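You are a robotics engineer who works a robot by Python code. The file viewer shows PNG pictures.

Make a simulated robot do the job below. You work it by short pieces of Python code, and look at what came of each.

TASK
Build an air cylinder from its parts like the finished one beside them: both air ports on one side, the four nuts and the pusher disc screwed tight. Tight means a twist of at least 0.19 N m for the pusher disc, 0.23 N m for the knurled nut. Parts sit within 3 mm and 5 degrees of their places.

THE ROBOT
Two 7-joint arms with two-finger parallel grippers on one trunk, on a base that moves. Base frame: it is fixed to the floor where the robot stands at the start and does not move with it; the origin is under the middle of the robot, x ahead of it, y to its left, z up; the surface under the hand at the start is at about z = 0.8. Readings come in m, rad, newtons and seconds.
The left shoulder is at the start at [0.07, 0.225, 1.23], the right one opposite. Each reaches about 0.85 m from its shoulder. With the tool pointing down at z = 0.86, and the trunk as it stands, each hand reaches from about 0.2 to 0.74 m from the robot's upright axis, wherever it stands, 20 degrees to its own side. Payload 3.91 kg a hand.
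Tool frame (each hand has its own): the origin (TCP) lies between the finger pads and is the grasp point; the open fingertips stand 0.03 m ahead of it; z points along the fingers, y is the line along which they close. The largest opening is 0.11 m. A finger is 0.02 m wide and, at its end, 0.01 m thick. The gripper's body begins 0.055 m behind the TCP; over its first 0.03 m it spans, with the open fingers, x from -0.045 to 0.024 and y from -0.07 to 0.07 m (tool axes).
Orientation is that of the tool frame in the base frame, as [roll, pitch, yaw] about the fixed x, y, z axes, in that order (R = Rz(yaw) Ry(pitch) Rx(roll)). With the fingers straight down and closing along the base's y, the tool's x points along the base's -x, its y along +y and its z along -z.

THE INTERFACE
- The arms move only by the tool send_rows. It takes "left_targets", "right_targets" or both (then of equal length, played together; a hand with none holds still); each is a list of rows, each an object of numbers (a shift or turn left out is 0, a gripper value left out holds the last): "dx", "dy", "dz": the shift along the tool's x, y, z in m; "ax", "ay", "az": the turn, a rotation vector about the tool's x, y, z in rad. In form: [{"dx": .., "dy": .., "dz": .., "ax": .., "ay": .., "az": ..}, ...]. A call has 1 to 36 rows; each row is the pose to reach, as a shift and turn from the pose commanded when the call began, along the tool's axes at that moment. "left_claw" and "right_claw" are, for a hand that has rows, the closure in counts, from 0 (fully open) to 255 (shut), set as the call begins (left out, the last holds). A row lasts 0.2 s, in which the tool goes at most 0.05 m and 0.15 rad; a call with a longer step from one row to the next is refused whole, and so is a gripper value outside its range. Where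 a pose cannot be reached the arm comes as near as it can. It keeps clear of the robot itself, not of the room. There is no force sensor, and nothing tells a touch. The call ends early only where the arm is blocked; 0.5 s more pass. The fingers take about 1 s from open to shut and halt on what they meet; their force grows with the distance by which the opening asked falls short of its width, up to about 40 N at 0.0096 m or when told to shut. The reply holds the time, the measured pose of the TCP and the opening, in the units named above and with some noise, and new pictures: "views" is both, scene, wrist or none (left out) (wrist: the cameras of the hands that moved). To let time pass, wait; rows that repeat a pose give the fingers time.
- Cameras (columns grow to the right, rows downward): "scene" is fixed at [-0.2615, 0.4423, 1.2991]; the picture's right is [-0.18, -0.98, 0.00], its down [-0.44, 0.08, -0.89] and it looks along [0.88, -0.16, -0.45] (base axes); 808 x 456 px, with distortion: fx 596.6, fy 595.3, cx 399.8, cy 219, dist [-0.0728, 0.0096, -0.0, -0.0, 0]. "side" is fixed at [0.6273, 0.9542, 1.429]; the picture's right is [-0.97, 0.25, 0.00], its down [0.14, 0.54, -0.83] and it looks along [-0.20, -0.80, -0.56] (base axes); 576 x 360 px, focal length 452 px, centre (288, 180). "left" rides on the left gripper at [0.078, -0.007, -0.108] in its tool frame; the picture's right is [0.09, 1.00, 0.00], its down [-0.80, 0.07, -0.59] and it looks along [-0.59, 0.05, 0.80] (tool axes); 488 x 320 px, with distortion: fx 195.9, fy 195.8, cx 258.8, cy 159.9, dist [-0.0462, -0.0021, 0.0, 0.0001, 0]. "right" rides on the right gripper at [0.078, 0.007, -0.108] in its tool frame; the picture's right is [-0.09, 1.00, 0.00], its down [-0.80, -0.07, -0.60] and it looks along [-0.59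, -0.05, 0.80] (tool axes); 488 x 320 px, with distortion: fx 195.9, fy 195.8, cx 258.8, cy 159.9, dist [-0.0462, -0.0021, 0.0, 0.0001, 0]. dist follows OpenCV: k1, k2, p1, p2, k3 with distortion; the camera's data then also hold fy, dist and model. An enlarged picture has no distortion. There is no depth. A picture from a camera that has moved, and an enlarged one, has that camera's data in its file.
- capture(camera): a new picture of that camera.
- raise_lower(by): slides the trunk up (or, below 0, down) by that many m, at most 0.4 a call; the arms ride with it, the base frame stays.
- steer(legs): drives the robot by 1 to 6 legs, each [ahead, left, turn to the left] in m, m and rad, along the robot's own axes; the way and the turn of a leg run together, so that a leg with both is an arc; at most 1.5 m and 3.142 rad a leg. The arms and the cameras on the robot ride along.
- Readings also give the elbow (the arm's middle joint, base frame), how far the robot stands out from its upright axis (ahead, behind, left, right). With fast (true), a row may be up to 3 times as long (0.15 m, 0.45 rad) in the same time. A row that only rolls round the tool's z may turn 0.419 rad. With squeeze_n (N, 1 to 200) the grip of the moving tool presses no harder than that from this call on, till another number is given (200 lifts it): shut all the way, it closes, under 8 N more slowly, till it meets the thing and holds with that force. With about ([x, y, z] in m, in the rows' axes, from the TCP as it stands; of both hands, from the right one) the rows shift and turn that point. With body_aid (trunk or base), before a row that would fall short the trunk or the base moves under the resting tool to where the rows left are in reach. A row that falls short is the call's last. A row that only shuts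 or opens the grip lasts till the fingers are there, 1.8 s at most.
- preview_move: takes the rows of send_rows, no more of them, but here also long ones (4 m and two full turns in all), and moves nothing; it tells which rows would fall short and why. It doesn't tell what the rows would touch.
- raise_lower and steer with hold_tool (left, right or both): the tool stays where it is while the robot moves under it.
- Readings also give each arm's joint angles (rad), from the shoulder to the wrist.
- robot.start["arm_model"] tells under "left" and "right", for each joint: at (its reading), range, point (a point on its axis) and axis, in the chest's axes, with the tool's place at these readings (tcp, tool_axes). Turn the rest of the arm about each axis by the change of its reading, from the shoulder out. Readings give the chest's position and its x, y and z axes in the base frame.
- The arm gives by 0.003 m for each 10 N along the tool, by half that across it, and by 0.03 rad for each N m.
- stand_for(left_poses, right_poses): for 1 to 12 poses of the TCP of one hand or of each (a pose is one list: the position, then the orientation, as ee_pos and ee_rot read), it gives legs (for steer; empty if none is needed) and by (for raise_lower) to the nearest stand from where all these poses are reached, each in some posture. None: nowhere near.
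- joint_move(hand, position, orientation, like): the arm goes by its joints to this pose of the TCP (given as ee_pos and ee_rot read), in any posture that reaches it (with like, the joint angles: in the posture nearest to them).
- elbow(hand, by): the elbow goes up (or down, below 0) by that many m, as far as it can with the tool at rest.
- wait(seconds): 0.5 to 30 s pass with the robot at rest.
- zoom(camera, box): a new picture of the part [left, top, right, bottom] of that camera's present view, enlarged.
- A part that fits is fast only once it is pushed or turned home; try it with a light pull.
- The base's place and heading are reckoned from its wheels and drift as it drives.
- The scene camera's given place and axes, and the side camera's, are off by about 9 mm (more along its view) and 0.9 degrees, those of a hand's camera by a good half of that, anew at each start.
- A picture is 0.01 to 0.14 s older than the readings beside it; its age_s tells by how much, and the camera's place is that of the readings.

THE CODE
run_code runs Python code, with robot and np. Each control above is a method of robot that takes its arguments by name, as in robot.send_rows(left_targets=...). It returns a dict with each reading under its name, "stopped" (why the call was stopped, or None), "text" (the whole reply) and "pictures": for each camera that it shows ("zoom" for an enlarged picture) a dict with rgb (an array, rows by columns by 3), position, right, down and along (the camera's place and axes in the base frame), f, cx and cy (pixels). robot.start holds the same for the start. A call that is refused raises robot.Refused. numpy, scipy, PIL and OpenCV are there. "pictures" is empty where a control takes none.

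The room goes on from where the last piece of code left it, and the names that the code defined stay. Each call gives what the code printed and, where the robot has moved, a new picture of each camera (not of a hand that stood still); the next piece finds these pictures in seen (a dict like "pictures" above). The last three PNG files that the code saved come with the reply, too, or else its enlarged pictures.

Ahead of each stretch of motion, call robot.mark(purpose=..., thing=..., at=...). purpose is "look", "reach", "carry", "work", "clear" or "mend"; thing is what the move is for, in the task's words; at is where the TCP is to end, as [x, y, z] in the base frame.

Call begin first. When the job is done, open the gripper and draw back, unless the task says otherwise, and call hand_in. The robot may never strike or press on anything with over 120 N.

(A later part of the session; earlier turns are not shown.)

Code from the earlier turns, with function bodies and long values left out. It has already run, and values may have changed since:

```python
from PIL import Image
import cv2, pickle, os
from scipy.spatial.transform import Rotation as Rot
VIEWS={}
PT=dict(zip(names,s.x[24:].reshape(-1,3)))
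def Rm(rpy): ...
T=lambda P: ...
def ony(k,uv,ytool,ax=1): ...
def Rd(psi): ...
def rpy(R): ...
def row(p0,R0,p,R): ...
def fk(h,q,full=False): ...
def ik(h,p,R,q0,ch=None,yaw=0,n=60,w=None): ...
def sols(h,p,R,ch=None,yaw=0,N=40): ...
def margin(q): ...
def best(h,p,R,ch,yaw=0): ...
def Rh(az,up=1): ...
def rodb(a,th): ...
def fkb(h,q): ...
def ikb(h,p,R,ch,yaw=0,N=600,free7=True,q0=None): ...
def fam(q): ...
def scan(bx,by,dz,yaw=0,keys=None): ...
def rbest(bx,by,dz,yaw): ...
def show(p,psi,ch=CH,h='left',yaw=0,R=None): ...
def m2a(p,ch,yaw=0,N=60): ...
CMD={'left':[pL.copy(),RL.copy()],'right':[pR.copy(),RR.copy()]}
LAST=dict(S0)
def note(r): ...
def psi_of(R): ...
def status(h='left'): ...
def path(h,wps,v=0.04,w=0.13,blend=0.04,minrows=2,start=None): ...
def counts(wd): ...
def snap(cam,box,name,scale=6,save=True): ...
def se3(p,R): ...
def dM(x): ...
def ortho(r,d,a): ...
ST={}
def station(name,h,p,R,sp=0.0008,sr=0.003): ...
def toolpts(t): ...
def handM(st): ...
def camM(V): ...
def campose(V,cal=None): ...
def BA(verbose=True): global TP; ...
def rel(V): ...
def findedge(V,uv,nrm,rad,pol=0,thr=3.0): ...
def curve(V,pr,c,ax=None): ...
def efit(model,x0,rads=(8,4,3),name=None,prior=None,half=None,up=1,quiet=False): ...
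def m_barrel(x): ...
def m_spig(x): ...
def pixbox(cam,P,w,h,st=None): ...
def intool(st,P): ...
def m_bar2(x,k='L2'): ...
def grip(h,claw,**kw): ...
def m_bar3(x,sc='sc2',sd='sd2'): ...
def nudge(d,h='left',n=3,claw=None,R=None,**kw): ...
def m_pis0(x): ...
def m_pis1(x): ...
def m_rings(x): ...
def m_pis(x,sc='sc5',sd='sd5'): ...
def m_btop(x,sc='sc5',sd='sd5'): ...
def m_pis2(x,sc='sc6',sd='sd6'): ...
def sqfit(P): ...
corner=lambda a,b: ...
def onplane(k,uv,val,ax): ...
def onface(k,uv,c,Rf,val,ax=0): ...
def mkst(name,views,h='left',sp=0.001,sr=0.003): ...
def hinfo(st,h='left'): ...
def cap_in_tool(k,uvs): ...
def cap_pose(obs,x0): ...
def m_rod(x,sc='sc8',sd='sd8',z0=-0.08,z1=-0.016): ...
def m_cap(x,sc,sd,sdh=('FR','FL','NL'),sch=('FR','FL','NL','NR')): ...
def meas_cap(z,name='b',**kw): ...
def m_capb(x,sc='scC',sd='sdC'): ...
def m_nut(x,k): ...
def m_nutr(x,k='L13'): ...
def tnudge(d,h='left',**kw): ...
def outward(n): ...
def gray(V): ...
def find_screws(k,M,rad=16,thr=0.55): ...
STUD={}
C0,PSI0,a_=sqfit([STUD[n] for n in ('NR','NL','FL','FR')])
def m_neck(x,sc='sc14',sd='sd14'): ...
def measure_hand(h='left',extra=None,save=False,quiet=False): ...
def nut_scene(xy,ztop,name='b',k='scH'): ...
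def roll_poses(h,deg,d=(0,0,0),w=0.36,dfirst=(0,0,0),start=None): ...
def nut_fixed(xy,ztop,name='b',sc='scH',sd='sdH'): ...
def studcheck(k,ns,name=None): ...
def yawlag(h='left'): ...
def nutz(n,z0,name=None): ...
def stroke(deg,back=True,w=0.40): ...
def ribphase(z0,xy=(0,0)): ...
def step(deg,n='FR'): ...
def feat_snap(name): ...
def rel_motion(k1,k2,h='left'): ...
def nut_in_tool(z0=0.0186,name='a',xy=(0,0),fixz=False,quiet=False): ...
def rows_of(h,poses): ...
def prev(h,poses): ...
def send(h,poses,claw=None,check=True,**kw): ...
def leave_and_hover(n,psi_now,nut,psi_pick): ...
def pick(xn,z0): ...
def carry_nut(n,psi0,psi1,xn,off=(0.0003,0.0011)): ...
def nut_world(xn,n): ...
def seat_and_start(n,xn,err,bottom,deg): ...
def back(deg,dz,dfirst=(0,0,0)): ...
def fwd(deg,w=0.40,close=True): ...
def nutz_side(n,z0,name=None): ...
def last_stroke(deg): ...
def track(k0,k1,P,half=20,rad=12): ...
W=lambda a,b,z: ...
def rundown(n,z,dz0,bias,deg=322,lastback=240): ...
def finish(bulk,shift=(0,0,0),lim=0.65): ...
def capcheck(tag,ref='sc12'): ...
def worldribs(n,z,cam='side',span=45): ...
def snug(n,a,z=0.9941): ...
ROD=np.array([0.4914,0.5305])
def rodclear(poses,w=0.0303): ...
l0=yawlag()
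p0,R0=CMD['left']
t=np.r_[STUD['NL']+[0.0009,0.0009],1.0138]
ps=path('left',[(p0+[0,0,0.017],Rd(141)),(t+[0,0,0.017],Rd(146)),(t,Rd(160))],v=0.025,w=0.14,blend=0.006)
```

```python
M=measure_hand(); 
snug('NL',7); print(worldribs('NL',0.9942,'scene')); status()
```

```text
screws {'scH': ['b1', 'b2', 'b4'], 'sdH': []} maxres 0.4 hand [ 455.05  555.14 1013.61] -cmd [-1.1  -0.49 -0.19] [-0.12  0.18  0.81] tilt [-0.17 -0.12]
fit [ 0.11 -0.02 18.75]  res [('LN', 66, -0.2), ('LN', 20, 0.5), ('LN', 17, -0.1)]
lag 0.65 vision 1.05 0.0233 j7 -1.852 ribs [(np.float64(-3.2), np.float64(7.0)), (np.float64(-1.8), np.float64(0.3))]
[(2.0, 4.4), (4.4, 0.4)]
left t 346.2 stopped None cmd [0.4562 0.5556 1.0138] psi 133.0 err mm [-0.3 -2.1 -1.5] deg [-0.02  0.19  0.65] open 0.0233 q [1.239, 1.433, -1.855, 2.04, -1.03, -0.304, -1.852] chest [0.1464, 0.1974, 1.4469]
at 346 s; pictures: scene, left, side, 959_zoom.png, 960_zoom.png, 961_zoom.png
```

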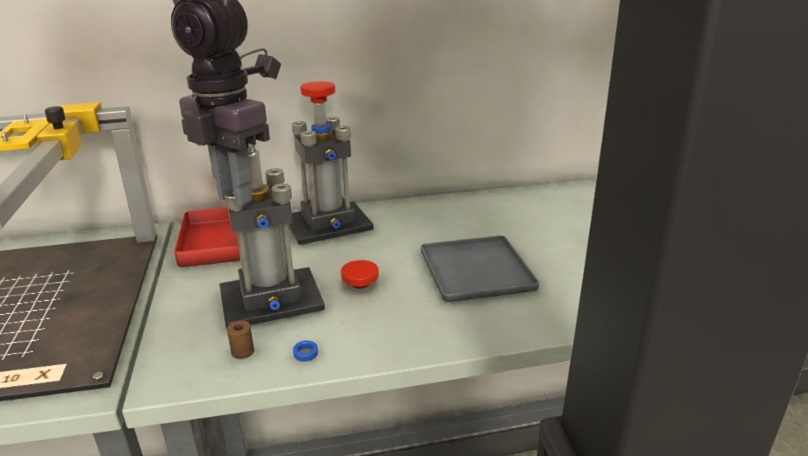

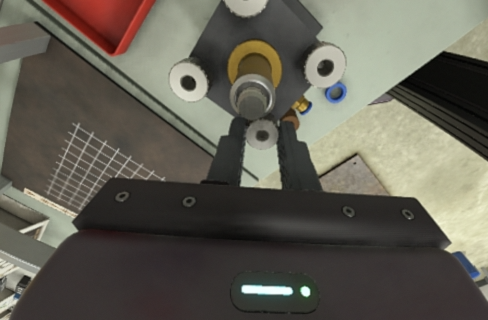

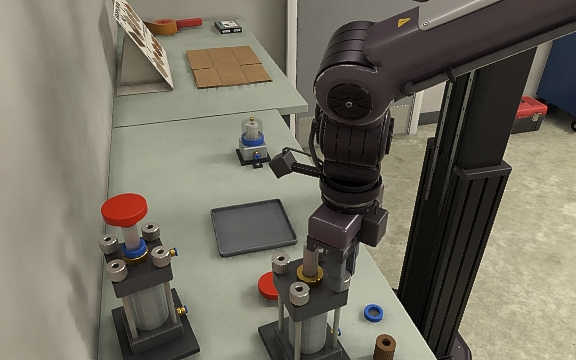

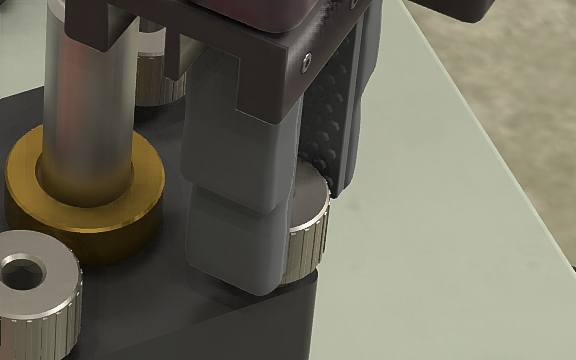

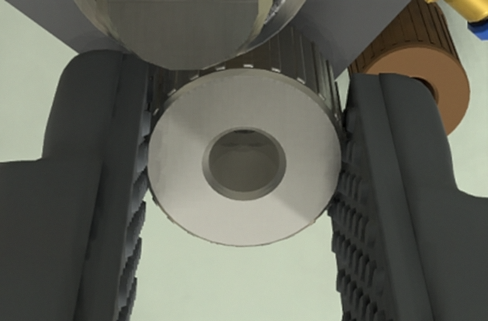

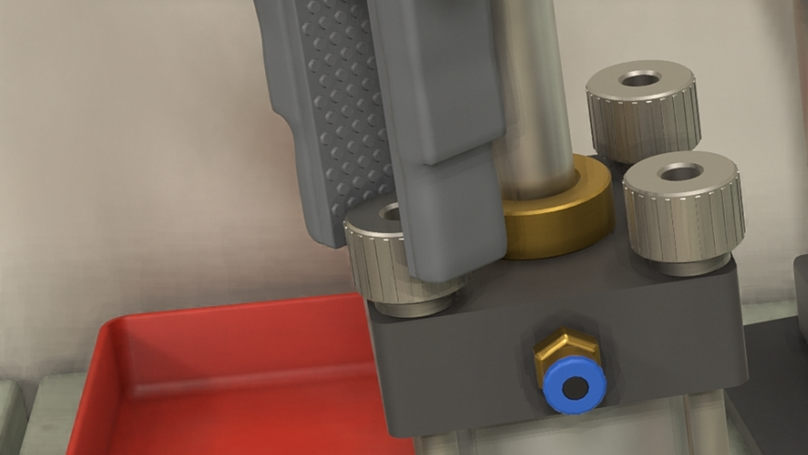

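```python
a=snap('scene',pixbox('scene',[0.7216,0.4332,1.02],70,75),'f1',save=False); b=snap('side',pixbox('side',[0.7216,0.4332,1.02],75,85),'f2',save=False)
c=snap('scene',pixbox('scene',PT['ring'],50,40),'f3',save=False); d=snap('side',pixbox('side',PT['ring'],50,40),'f4',save=False)
def hcat(*ims,H=600): return Image.fromarray(np.hstack([cv2.resize(i,(int(i.shape[1]*H/i.shape[0]),H),interpolation=cv2.INTER_CUBIC) for i in ims]))
hcat(a['rgb'],b['rgb']).save('fin.png'); hcat(c['rgb'],d['rgb'],H=450).save('ring.png'); print({k:v for k,v in PT.items()})
```

```text
{'nutA': array([0.565 , 0.2123, 0.8276]), 'nutB': array([0.5171, 0.1743, 0.8276]), 'nutC': array([0.4738, 0.1722, 0.8276]), 'nutD': array([0.4621, 0.2252, 0.8276]), 'ptop': array([0.3627, 0.3177, 0.9999]), 'btop': array([0.3819, 0.11  , 0.9009]), 'disc': array([0.5124, 0.3946, 0.828 ]), 'ring': array([0.3579, 0.4821, 0.8111]), 'brown': array([0.3755, 0.5646, 0.8416]), 'rNL': array([0.4559, 0.5548, 0.9803]), 'rNR': array([0.4662, 0.4956, 0.9803]), 'rFL': array([0.5149, 0.5651, 0.9804]), 'rFR': array([0.5252, 0.5061, 0.9804]), 'spig': array([0.4906, 0.5305, 0.8482]), 'port': array([0.4349, 0.5209, 0.8298]), 'fport0': array([0.6667, 0.4197, 0.83  ]), 'fport1': array([0.6667, 0.4197, 0.9584]), 'fNL': array([0.6852, 0.4554, 0.9944]), 'fNR': array([0.6998, 0.3967, 0.9944]), 'fFL': array([0.7438, 0.4698, 0.9943]), 'fFR': array([0.7581, 0.4113, 0.9942]), 'cFR': array([0.7086, 0.1881, 0.8343]), 'cNR': array([0.6543, 0.2136, 0.8342]), 'cNL': array([0.6799, 0.268 , 0.8343]), 'cFL': array([0.7343, 0.2423, 0.8342]), 'bush': array([0.6938, 0.228 , 0.8459]), 'fdisc': array([0.7213, 0.4328, 1.0631]), 'filtport': array([ 0.4636, -0.041 ,  0.8282]), 'filtscrew': array([ 0.4634, -0.0371,  0.8099])}
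at 346 s; pictures: fin.png, ring.png
```

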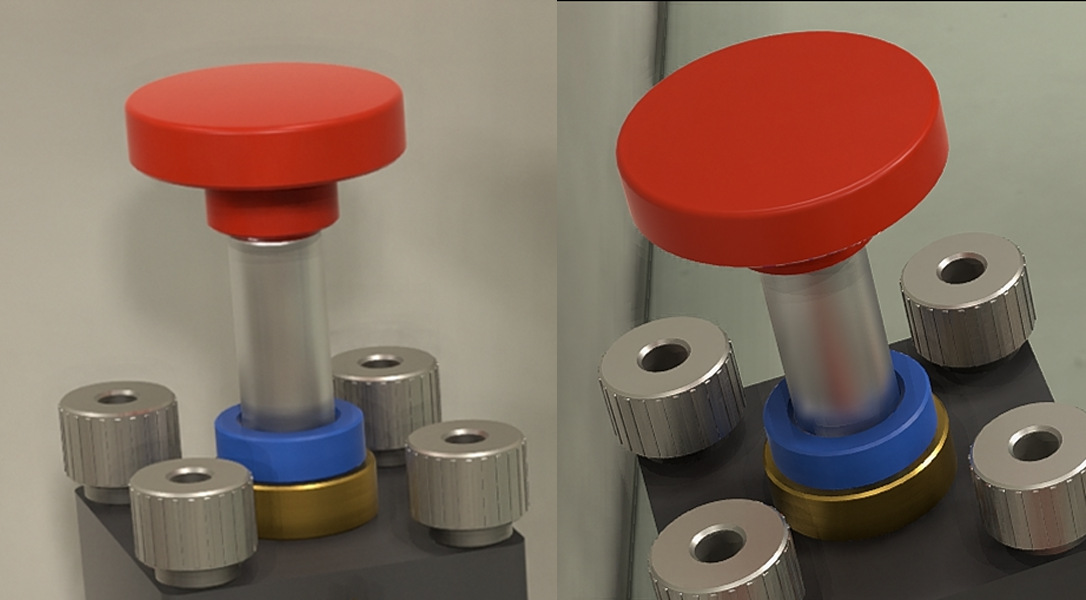

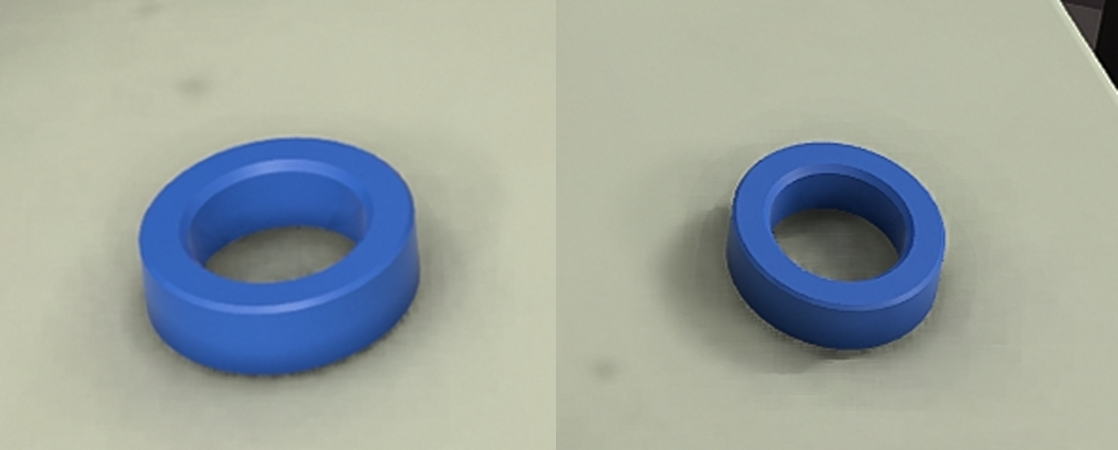

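```python
def boxpts(lo,hi,st=0.008):
    g=np.stack(np.meshgrid(*[np.linspace(a,b,max(2,int((b-a)/st)+1)) for a,b in zip(lo,hi)],indexing='ij'),-1).reshape(-1,3)
    return g[((g==np.array(lo))|(g==np.array(hi))).any(1)]
def cylpts(r,z0,z1,c=(0,0)): return np.array([[c[0]+r*np.cos(a),c[1]+r*np.sin(a),z] for a in np.arange(0,6.28,0.2) for z in np.linspace(z0,z1,max(2,int((z1-z0)/0.01)))])
def handpts(w):
    D={'body':np.r_[boxpts([-0.026,-0.07,-0.115],[0.026,0.07,-0.056]),boxpts([-0.047,-0.025,-0.115],[-0.026,0.025,-0.062])],'wrist':cylpts(0.052,-0.27,-0.112),'cam':boxpts([0.04,-0.03,-0.15],[0.115,0.03,-0.092])}
    F=[]
    for s in(1,-1):
        for lo,hi in (([-0.0105,w/2,0.008],[0.0105,w/2+0.011,0.0276]),([-0.013,w/2,-0.056],[0.013,w/2+0.0145,0.008])): F.append(boxpts(lo,hi,0.003)*[1,s,1])
    D['fing']=np.concatenate(F); return D
def sdbox(P,c,yaw,hf,z0,z1):
    a=np.radians(yaw); q=(P[:,:2]-c)@np.array([[np.cos(a),-np.sin(a)],[np.sin(a),np.cos(a)]]); d=np.c_[abs(q)-hf,np.maximum(z0-P[:,2],P[:,2]-z1)]
    return np.linalg.norm(np.maximum(d,0),axis=1)+np.minimum(d.max(1),0)
def sdcyl(P,c,r,z0,z1):
    d=np.c_[np.linalg.norm(P[:,:2]-c,axis=1)-r,np.maximum(z0-P[:,2],P[:,2]-z1)]; return np.linalg.norm(np.maximum(d,0),axis=1)+np.minimum(d.max(1),0)
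FC=np.array([0.7216,0.4332])
OBS={'block':lambda P:sdbox(P,C0,PSI0,0.041,0.8,0.9727),'plate':lambda P:sdbox(P,C0,PSI0,0.066,0.8,0.812),
 'port':lambda P:np.minimum(sdbox(P,W(-0.048,0,0)[:2],PSI0,np.array([0.009,0.01]),0.948,0.968),sdbox(P,W(-0.048,0,0)[:2],PSI0,np.array([0.009,0.01]),0.82,0.84)),
 'nuts':lambda P:np.min([sdcyl(P,STUD[n],0.0127,0.97,0.9943) for n in STUD],0),'bush':lambda P:sdcyl(P,C0,0.018,0.97,0.985),'rod':lambda P:sdcyl(P,ROD,0.01,0.98,1.0476),
 'brown':lambda P:sdcyl(P,PT['brown'][:2],0.017,0.8,0.842),'fin':lambda P:np.minimum(sdcyl(P,FC,0.06,0.8,0.995),sdcyl(P,FC,0.03,0.8,1.064)),'table':lambda P:np.where(P[:,0]>0.3,P[:,2]-0.801,1),'wall':lambda P:0.81-P[:,0]}
def clearance(poses,w,skip=(),lim=0.02,start=None):
    H=handpts(w); best={}
    ps=list(poses); full=[]
    for (a,A),(b,B) in zip(ps[:-1],ps[1:]):
        rv=Rot.from_matrix(A.T@B).as_rotvec(); full+=[(a+(b-a)*t,A@Rot.from_rotvec(rv*t).as_matrix()) for t in (0,1/3,2/3)]
    full.append(ps[-1])
    for i,(p,R) in enumerate(full):
        for k,Q in H.items():
            P=Q@R.T+p
            for o,f in OBS.items():
                if o in skip: continue
                d=f(P).min()
                if d<best.get((k,o),(lim,))[0]: best[(k,o)]=(d,i/3)
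    return {k:(round(float(v[0])*1000,1),round(v[1],1)) for k,v in best.items()}
p0,R0=CMD['left']; o=outward('NL'); N=PT['ring']; tR=np.array([N[0]+0.0005,N[1]+0.001,0.8315])
W_=[(p0+[0,0,0.017],Rd(145)),([0.415,0.56,1.035],Rd(175)),([0.37,0.51,1.02],Rd(225)),([0.345,0.475,0.97],Rd(290)),([0.35,0.477,0.90],Rd(345)),(tR+[0,0,0.018],Rd(368))]
ps=path('left',W_,v=0.04,w=0.145,blend=0.015); print(len(ps),clearance(ps,0.044)); print(prev('left',ps)[:600])
```

```text
31 {('fing', 'block'): (17.2, 0.0), ('fing', 'nuts'): (8.6, 0.3), ('fing', 'bush'): (18.1, 0.0)}
every row is in reach
at 346 s; pictures: scene, side
```

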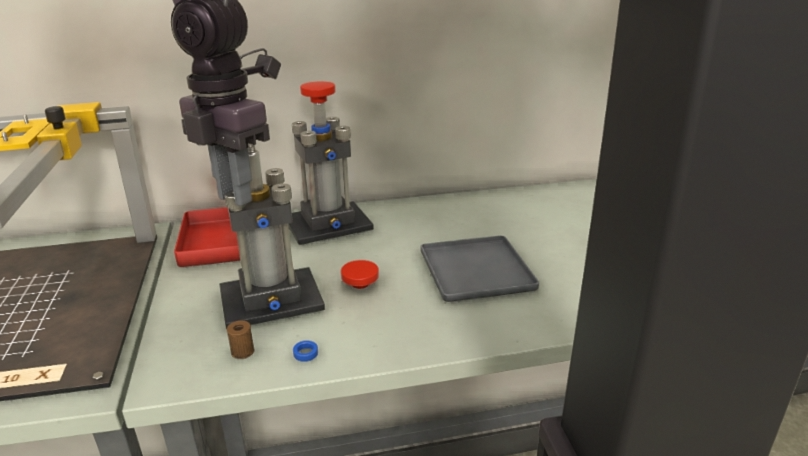

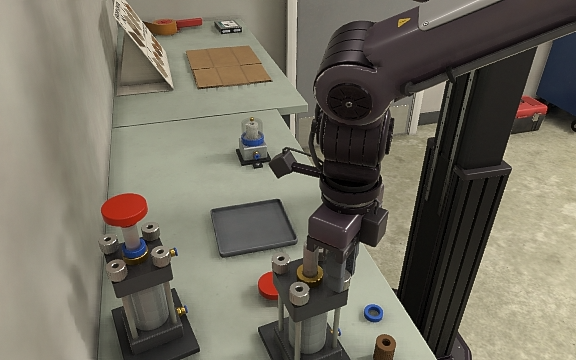

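```python
robot.mark(purpose="reach",thing="blue ring",at=list(tR))
l0=yawlag(); grip('left',counts(0.044)); print('lag before %.2f after %.2f'%(l0,yawlag()),LAST['left_opening'])
send('left',ps); status(); M=measure_hand()
def ringfit(views,x0,name=None,prior=None):
    def mod(x):
        c=np.array(x[:3]); return [m for k in views for m in ((k,('c',0.0117,0,-180,180),c,None),(k,('c',0.0157,0,115,245),c,None))]
    return efit(mod,x0,rads=(6,4,3),name=name,prior=prior)
snap('left',pixbox('left',PT['ring'],81,53),'LR',6)
```

```text
lag before 0.65 after 0.13 0.0447
left t 353.5 stopped None cmd [0.3584 0.4831 0.8495] psi 8.0 err mm [-0.2 -4.8  0.1] deg [-0.31  0.3  -0.  ] open 0.0447 q [0.749, 1.094, -1.96, 1.82, -0.475, -0.56, 2.168] chest [0.1454, 0.1978, 1.4467]
screws {'scH': [], 'sdH': ['b1', 'b2', 'b4']} maxres 0.2 hand [357.79 481.25 849.87] -cmd [-0.6  -1.83  0.37] [-0.3  0.3 -0. ] tilt [-0.3 -0.3]
at 354 s; pictures: scene, left, side, LR.png
```

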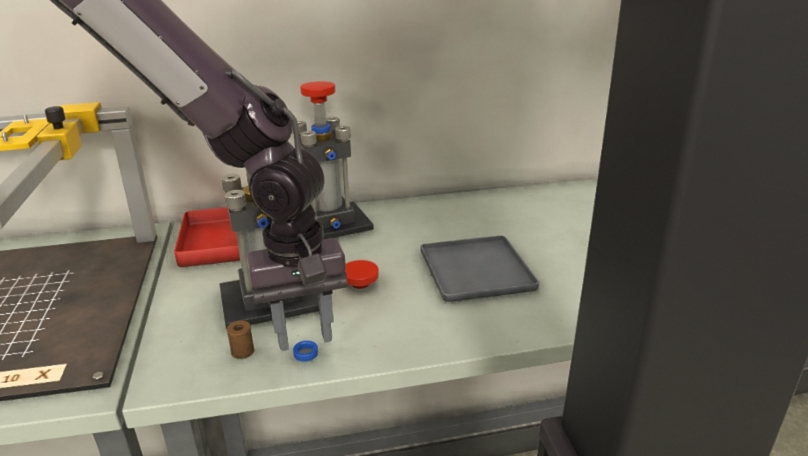

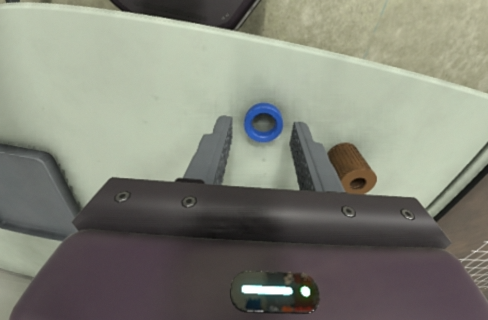

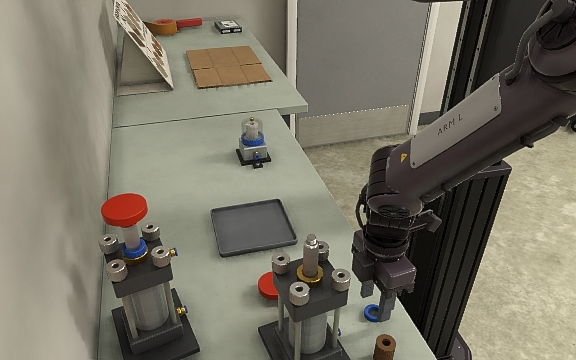

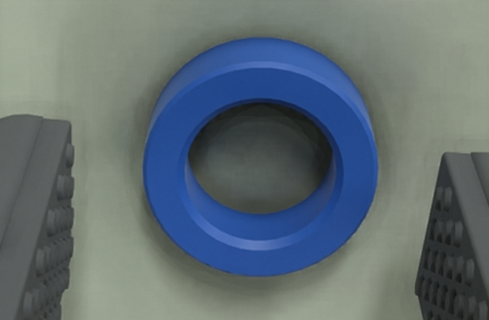

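```python
def in_tool(prims,x0,name='a',prior=(.003,.003,.002),box=(81,53),rads=(7,4,3),h='left'):
    P=CMD[h][0]+CMD[h][1]@np.array(x0)
    snap(h,pixbox(h,P,*box),'LN',6,save=False); station('ln',h,*CMD[h]); VIEWS['LN']['st']='ln'
    M=handM('ln'); ax=-M[:3,2]
    def mod(x):
        c=M[:3,:3]@x[:3]+M[:3,3]; return [('LN',p,c,ax) for p in prims]
    x=efit(mod,x0,rads=rads,name=name,prior=list(prior)); ST.pop('ln'); return x
x=in_tool([('c',0.016,-0.0008,110,250),('c',0.016,-0.0008,-70,70),('c',0.0107,-0.001,-180,180)],[0,0.0008,0.0388],'a',prior=(.003,.003,.0005))
print(x)
```

```text
fit [-1.77  1.44 39.58]  res [('LN', 12, 1.8), ('LN', 24, -0.8), ('LN', 61, 0.1)]
[-0.0018  0.0014  0.0396]
at 354 s; pictures: a.png
```

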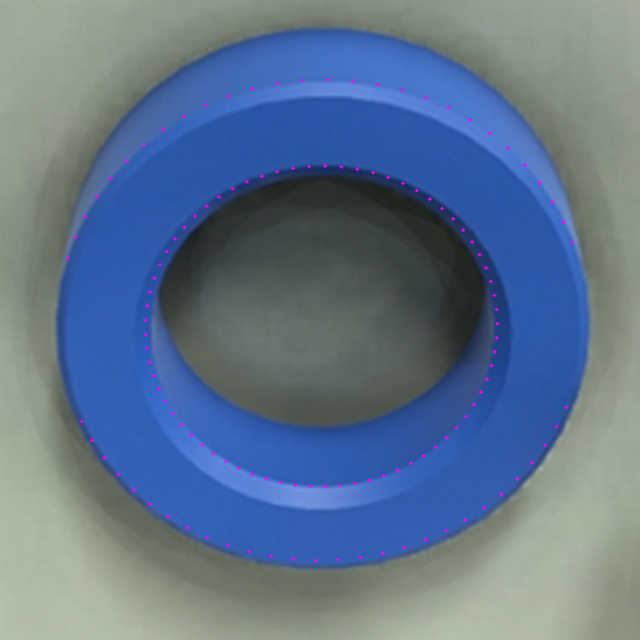

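```python
nudge([0.0008,0.0012,-0.0186],n=4); M=measure_hand(); print('tips z',M[2,3]-0.0276)
assert 0.8015<M[2,3]-0.0276<0.806
grip('left',255,squeeze_n=20); status(); M=measure_hand()
x=in_tool([('c',0.016,-0.001,130,230),('c',0.0121,0,-180,180),('c',0.0152,0,-60,60)],[0,0.0,0.0202],'a',prior=(.003,.003,.001))
```

```text
screws {'scH': [], 'sdH': ['b1', 'b2', 'b4']} maxres 0.2 hand [358.17 482.9  831.09] -cmd [-1.02 -1.38  0.19] [-0.23  0.43 -0.17] tilt [-0.43 -0.23]
tips z 0.8034862422358227
left t 355.8 stopped None cmd [0.3592 0.4843 0.8309] psi 8.0 err mm [-1.  -3.8 -0.5] deg [-0.33  0.07 -0.23] open 0.0304 q [0.717, 1.056, -1.962, 1.751, -0.429, -0.539, 2.143] chest [0.1454, 0.1977, 1.4467]
screws {'scH': [], 'sdH': ['b1', 'b2', 'b4']} maxres 0.1 hand [357.92 482.67 831.44] -cmd [-1.27 -1.61  0.54] [-0.3   0.07 -0.19] tilt [-0.07 -0.3 ]
fit [-1.02  0.23 21.73]  res [('LN', 0, None), ('LN', 25, -0.1), ('LN', 21, 0.1)]
at 356 s; pictures: scene, left, side, a.png
```

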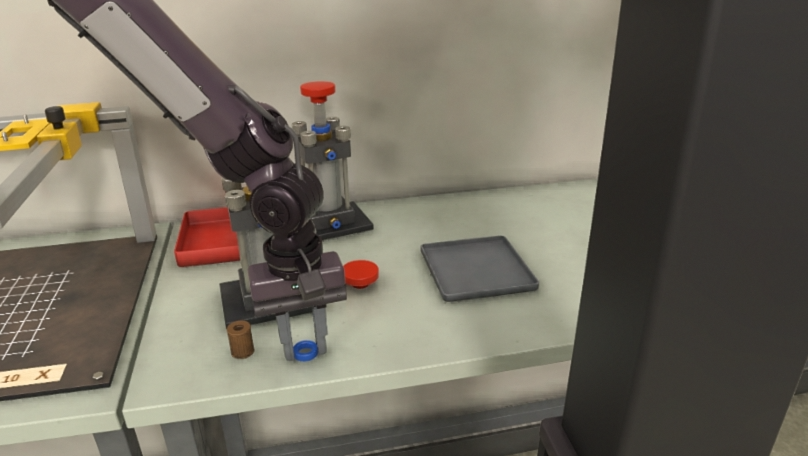

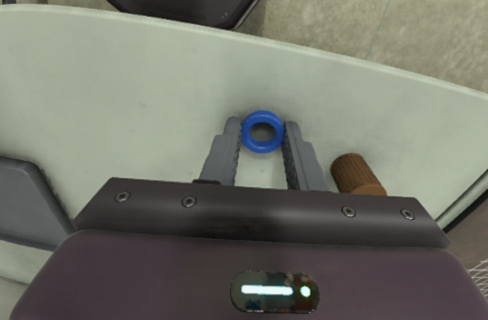

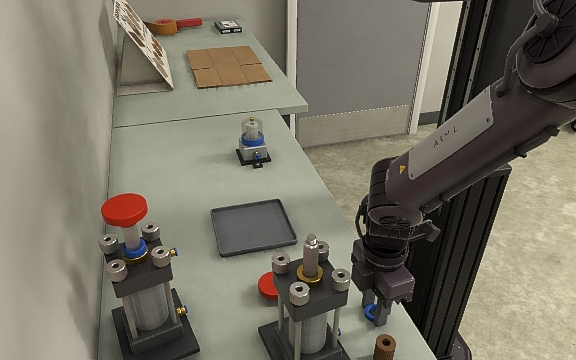

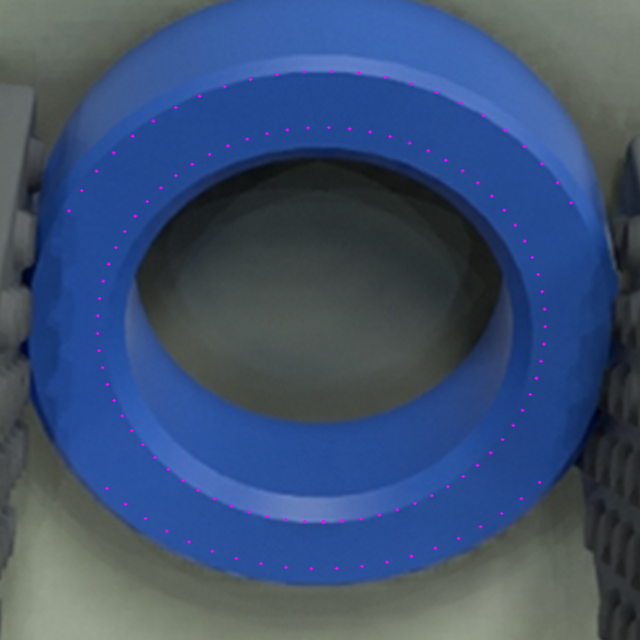

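```python
robot.mark(purpose="carry",thing="blue ring",at=[0.4914,0.5305,1.0155])
p0,R0=CMD['left']; t=np.array([ROD[0]+0.0002,ROD[1]+0.001,1.083])
ps=path('left',[([0.36,0.485,0.95],Rd(10)),([0.375,0.49,1.05],Rd(10)),([0.43,0.51,1.098],Rd(10)),(t+[0,0,0.013],Rd(10)),(t,Rd(10))],v=0.04,w=0.14,blend=0.012)
print(len(ps),clearance(ps,0.0304,skip=('table',))); print([np.round(p*1000) for p,R in ps[-6:]])
send('left',ps); status(); M=measure_hand()
a=snap('scene',pixbox('scene',[*ROD,1.045],60,60),'scR',save=False); b=snap('side',pixbox('side',[*ROD,1.045],55,55),'sdR',save=False); hcat(a['rgb'],b['rgb']).save('v.png')
snap('left',pixbox('left',[*ROD,1.055],81,53),'LR',6)
```

```text
12 {('fing', 'rod'): (8.9, 11.0)}
[array([ 382.,  492., 1056.]), array([ 409.,  502., 1080.]), array([ 439.,  513., 1098.]), array([ 473.,  525., 1097.]), array([ 491.,  531., 1090.]), array([ 492.,  532., 1083.])]
left t 358.7 stopped None cmd [0.4916 0.5315 1.083 ] psi 10.0 err mm [-1.7 -3.7  0. ] deg [-0.19 -0.09  0.18] open 0.0303 q [1.258, 1.386, -1.597, 2.105, -1.306, -0.216, 2.436] chest [0.1457, 0.1983, 1.4478]
screws {'scH': ['s1', 's2', 's3', 's4'], 'sdH': ['b1', 'b2']} maxres 0.5 hand [ 489.84  530.62 1083.63] -cmd [-1.76 -0.88  0.63] [-0.23  0.16  0.25] tilt [-0.16 -0.23]
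at 359 s; pictures: scene, left, side, v.png, LR.png
```

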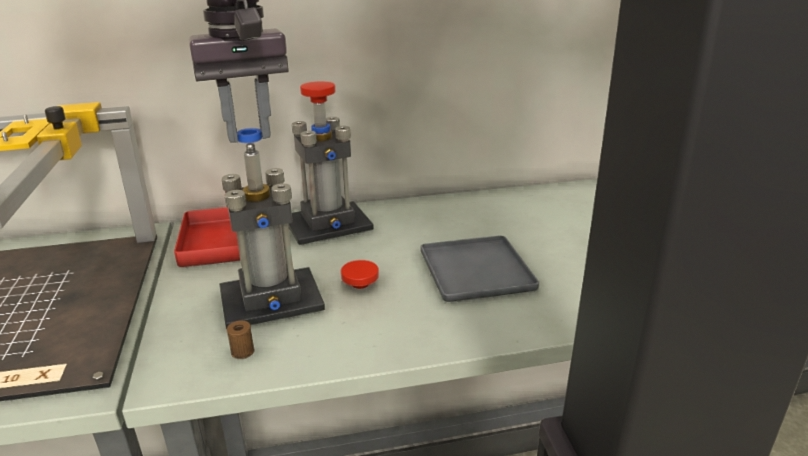

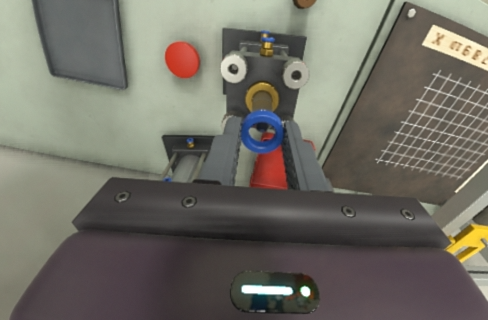

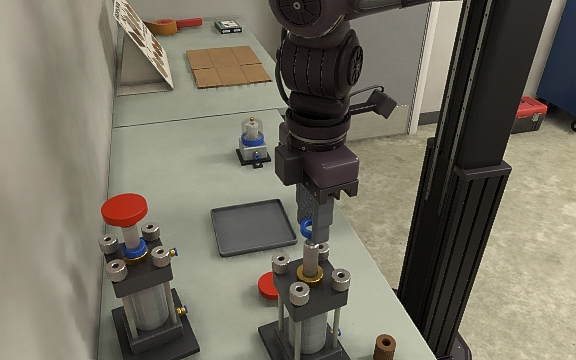

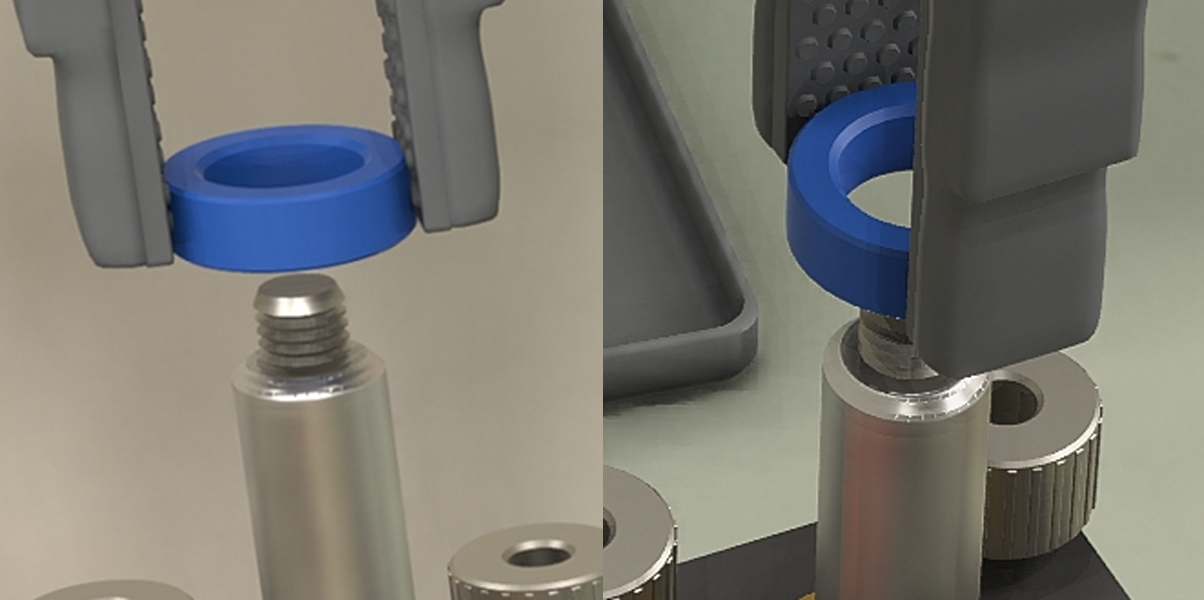

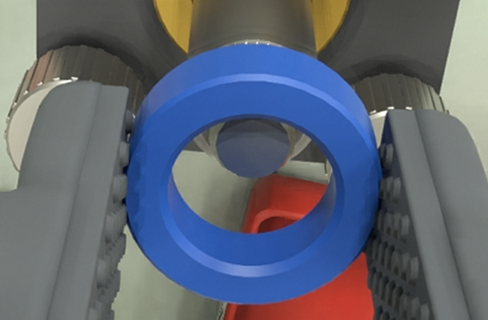

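```python
def rodfit(name=None):
    def mod(x):
        c=np.array([x[0],x[1],1.0476]); return [(k,('s',0.01,-0.055,-0.016,s),c,None) for k in ('scR','sdR') for s in (1,-1)]
    return efit(mod,ROD,rads=(8,4,3),name=name)
a=snap('scene',pixbox('scene',[*ROD,1.03],70,75),'scR',save=False); b=snap('side',pixbox('side',[*ROD,1.03],60,60),'sdR',save=False)
xr=rodfit('r')
def mod(x):
    c=np.array(x[:3]); return [('scR',('c',0.016,-0.0008,110,250),c,None),('scR',('c',0.016,-0.0092,-60,60),c,None),('sdR',('s',0.016,-0.009,-0.001,-1),c,None),('sdR',('c',0.016,-0.0008,-175,-95),c,None),('sdR',('c',0.016,-0.0092,-85,-5),c,None)]
x=efit(mod,[0.491,0.5305,1.0632],rads=(8,4,3),name='q')
```

```text
fit [490.65 530.81]  res [('scR', 20, -0.1), ('scR', 20, -0.1), ('sdR', 18, 0.0), ('sdR', 20, 0.0)]
fit [ 489.08  529.93 1064.39]  res [('scR', 13, -0.4), ('scR', 24, -0.0), ('sdR', 20, -0.1), ('sdR', 16, 0.4), ('sdR', 15, 0.3)]
at 359 s; pictures: r.png, q.png
```

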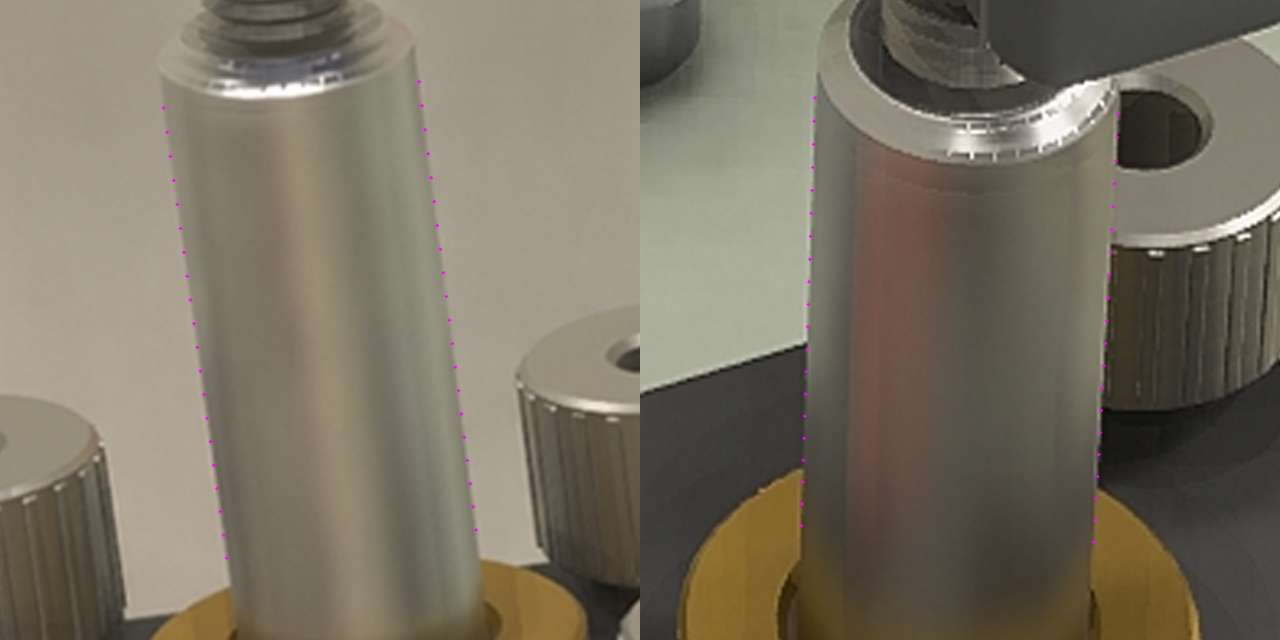

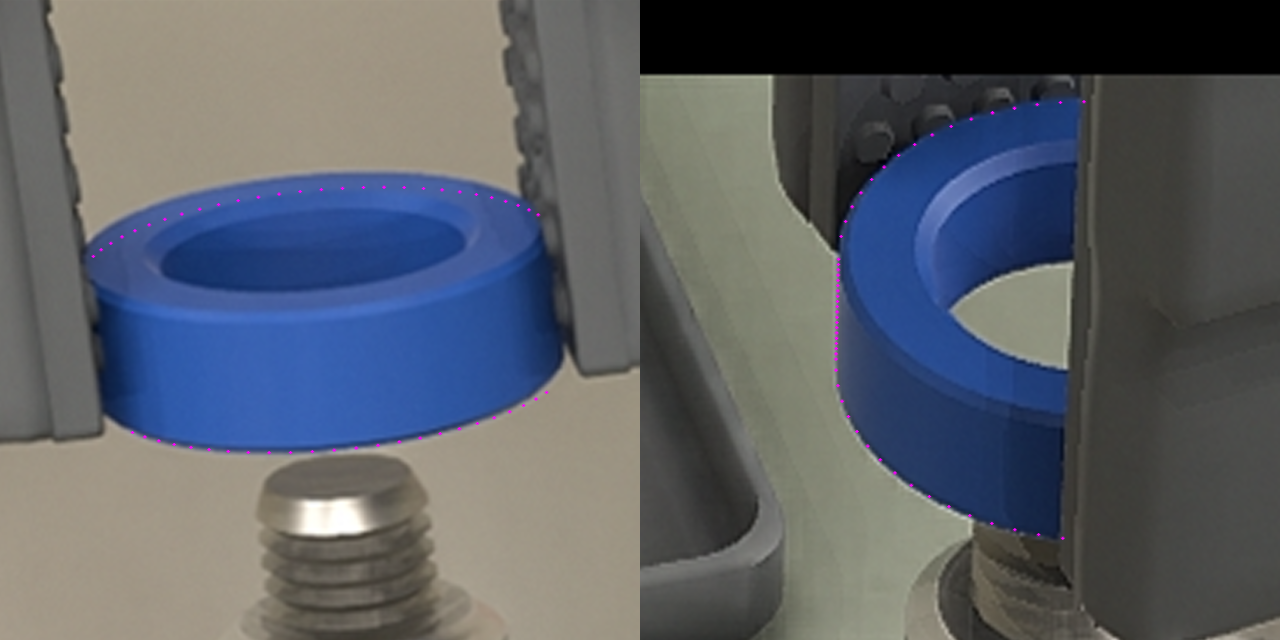

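```python
def mod(x):
    c=np.array(x[:3]); r,hh,ri=x[3:6]; return [m for k in ('f3','f4') for m in ((k,('c',r-0.0006,0,120,240),c,None),(k,('c',r,-hh+0.0006,-75,75),c,None),(k,('s',r,-hh+0.001,-0.001,1),c,None),(k,('s',r,-hh+0.001,-0.001,-1),c,None),(k,('c',ri,-hh+0.001,140,220),c,None))]
x=efit(mod,[*PT['ring'],0.016,0.010,0.0107],rads=(8,4,3),name='p'); r,hh,ri=x[3:6]
def mod(x):
    c=np.array(x[:3]); ax=np.array([x[3],x[4],1.]); return [('scR',('c',r-0.0006,0,115,245,0),c,ax),('scR',('c',r,-hh+0.0006,-65,65),c,ax),('sdR',('s',r,-hh+0.001,-0.001,-1),c,ax),('sdR',('c',r-0.0006,0,-175,-130),c,ax),('sdR',('c',r,-hh+0.0006,-85,-5),c,ax),('sdR',('c',ri,-hh+0.001,-170,-135),c,ax)]
x=efit(mod,[0.4895,0.5305,1.0645,0,0],rads=(10,5,3),name='q',prior=[.01,.01,.01,.1,.1])
```

```text
fit [357.71 482.28 811.98  15.93  10.22  10.43]  res [('f3', 24, -0.3), ('f3', 30, 0.2), ('f3', 20, -0.4), ('f3', 20, 0.5), ('f3', 16, -0.2), ('f4', 24, 0.4), ('f4', 30, -0.6), ('f4', 20, -0.7), ('f4', 20, 0.6), ('f4', 16, 0.3)]
fit [ 489.18  530.26 1064.83   -5.86   -6.8 ]  res [('scR', 26, 0.0), ('scR', 26, -0.0), ('sdR', 20, 0.1), ('sdR', 6, -0.2), ('sdR', 16, -0.1), ('sdR', 7, 0.1)]
at 359 s; pictures: p.png, q.png
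```

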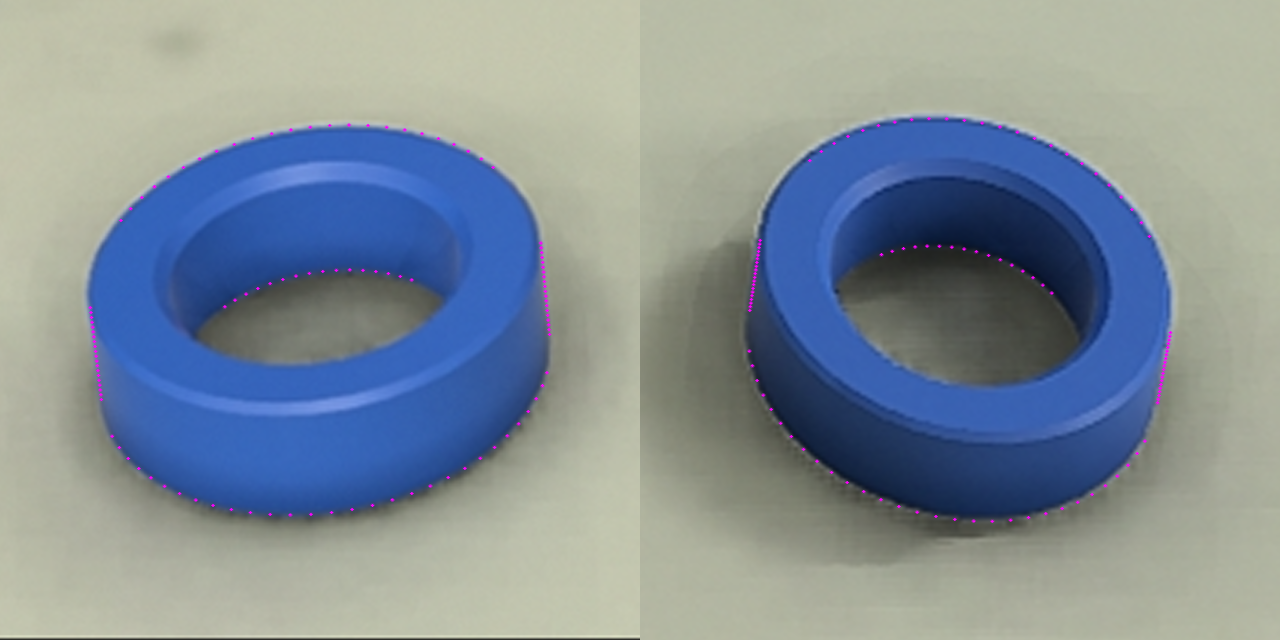

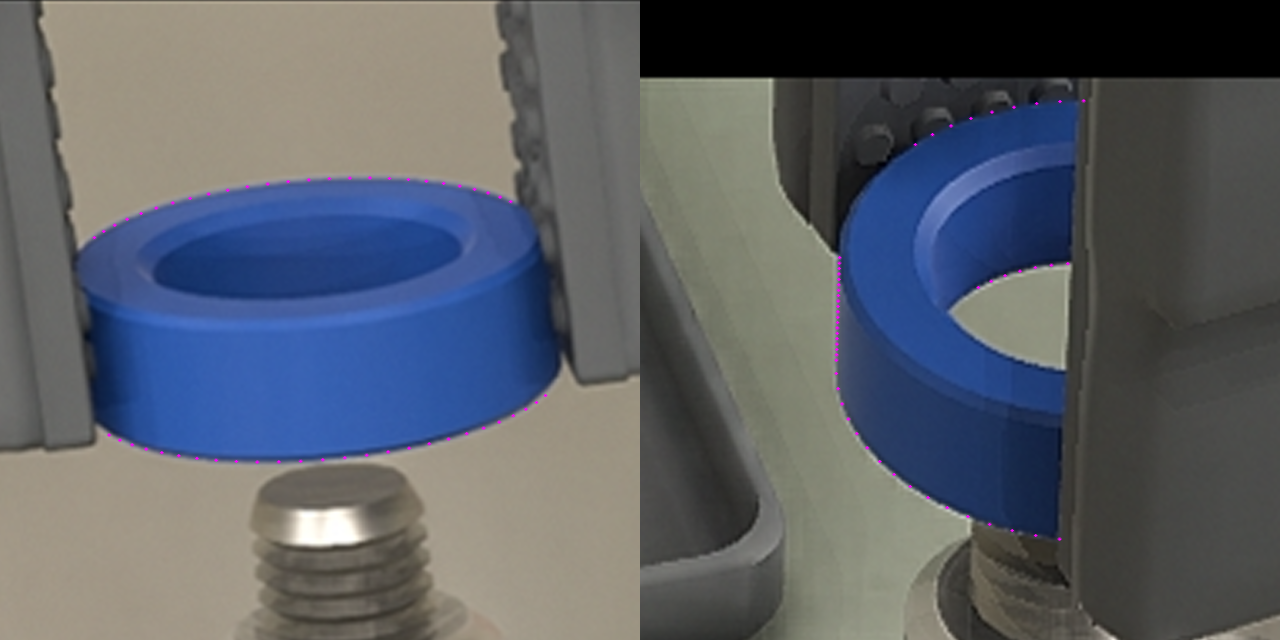

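```python
ROD=np.array(xr[:2]); p0,R0=CMD['left']; d=np.array([0.0015,0.0005,0])
ps=[(p0+d*a+[0,0,-z],R0) for a,z in ((0.6,0.004),(1,0.010),(1,0.015),(1,0.019),(1,0.023),(1,0.026))]
send('left',ps); status(); M=measure_hand()
a=snap('scene',pixbox('scene',[*ROD,1.03],70,75),'scR',save=False); b=snap('side',pixbox('side',[*ROD,1.03],60,60),'sdR',save=False); hcat(a['rgb'],b['rgb']).save('v.png')
```

```text
left t 360.2 stopped None cmd [0.4931 0.532  1.057 ] psi 10.0 err mm [-0.9 -2.9 -1.1] deg [-0.2  -0.04  0.18] open 0.0303 q [1.203, 1.358, -1.625, 2.047, -1.23, -0.253, 2.396] chest [0.1462, 0.1982, 1.4478]
screws {'scH': ['s1', 's2', 's3', 's4'], 'sdH': ['b1', 'b2']} maxres 0.4 hand [ 492.03  531.97 1056.92] -cmd [-1.07 -0.03 -0.08] [-0.15 -0.09  0.12] tilt [ 0.09 -0.15]
at 360 s; pictures: scene, left, side, v.png
```

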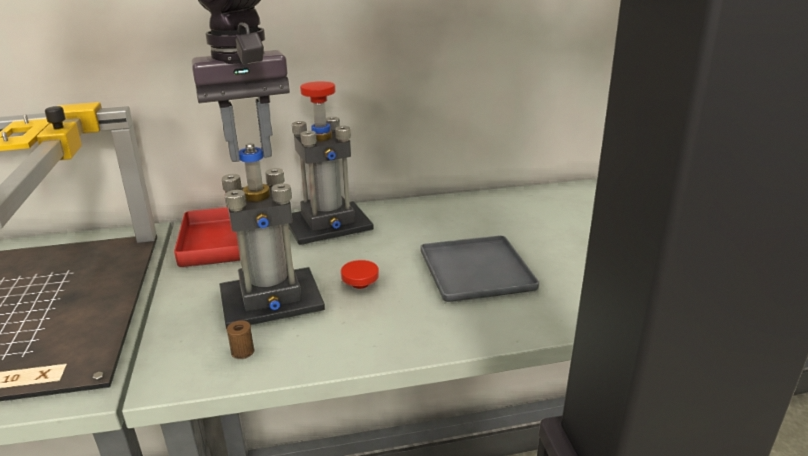

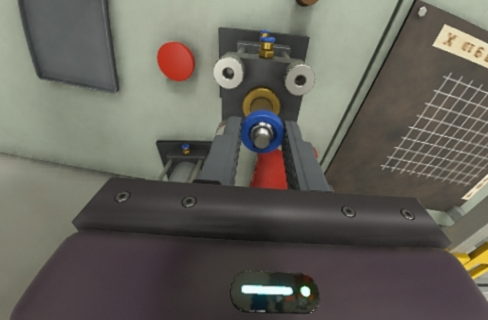

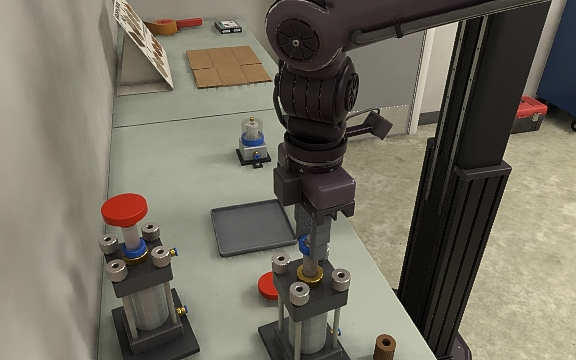

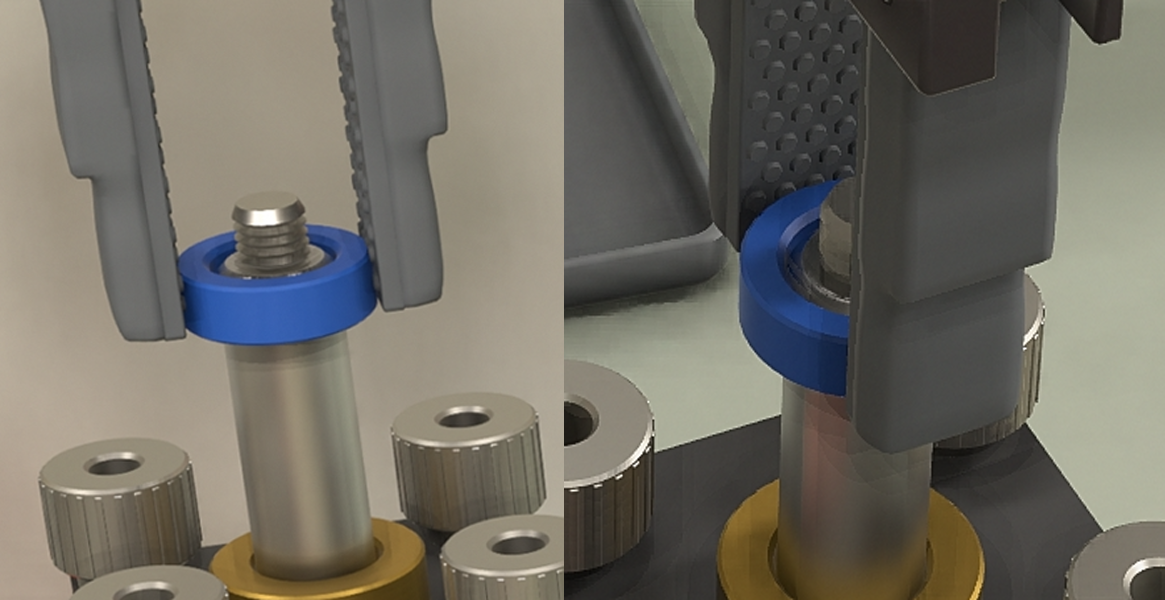

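```python
p0,R0=CMD['left']; d=np.array([-0.0005,-0.0008,0])
ps=[(p0+d*a+[0,0,-z],R0) for a,z in ((0.6,0.006),(1,0.017),(1,0.028),(1,0.037),(1,0.0415),(1,0.043))]
send('left',ps); status(); M=measure_hand()
a=snap('scene',pixbox('scene',[*ROD,1.0],70,75),'scR',save=False); b=snap('side',pixbox('side',[*ROD,1.0],60,60),'sdR',save=False); hcat(a['rgb'],b['rgb']).save('v.png')
```

```text
left t 361.7 stopped None cmd [0.4926 0.5312 1.014 ] psi 10.0 err mm [-0.2 -3.5  0.1] deg [-0.09 -0.02  0.18] open 0.0303 q [1.119, 1.302, -1.663, 1.963, -1.114, -0.304, 2.342] chest [0.1462, 0.1985, 1.4478]
screws {'scH': ['s1', 's2', 's3', 's4'], 'sdH': ['b1', 'b2']} maxres 0.6 hand [ 491.76  530.86 1014.6 ] -cmd [-0.84 -0.34  0.6 ] [-0.15  0.02  0.22] tilt [-0.02 -0.15]
at 362 s; pictures: scene, left, side, v.png
```

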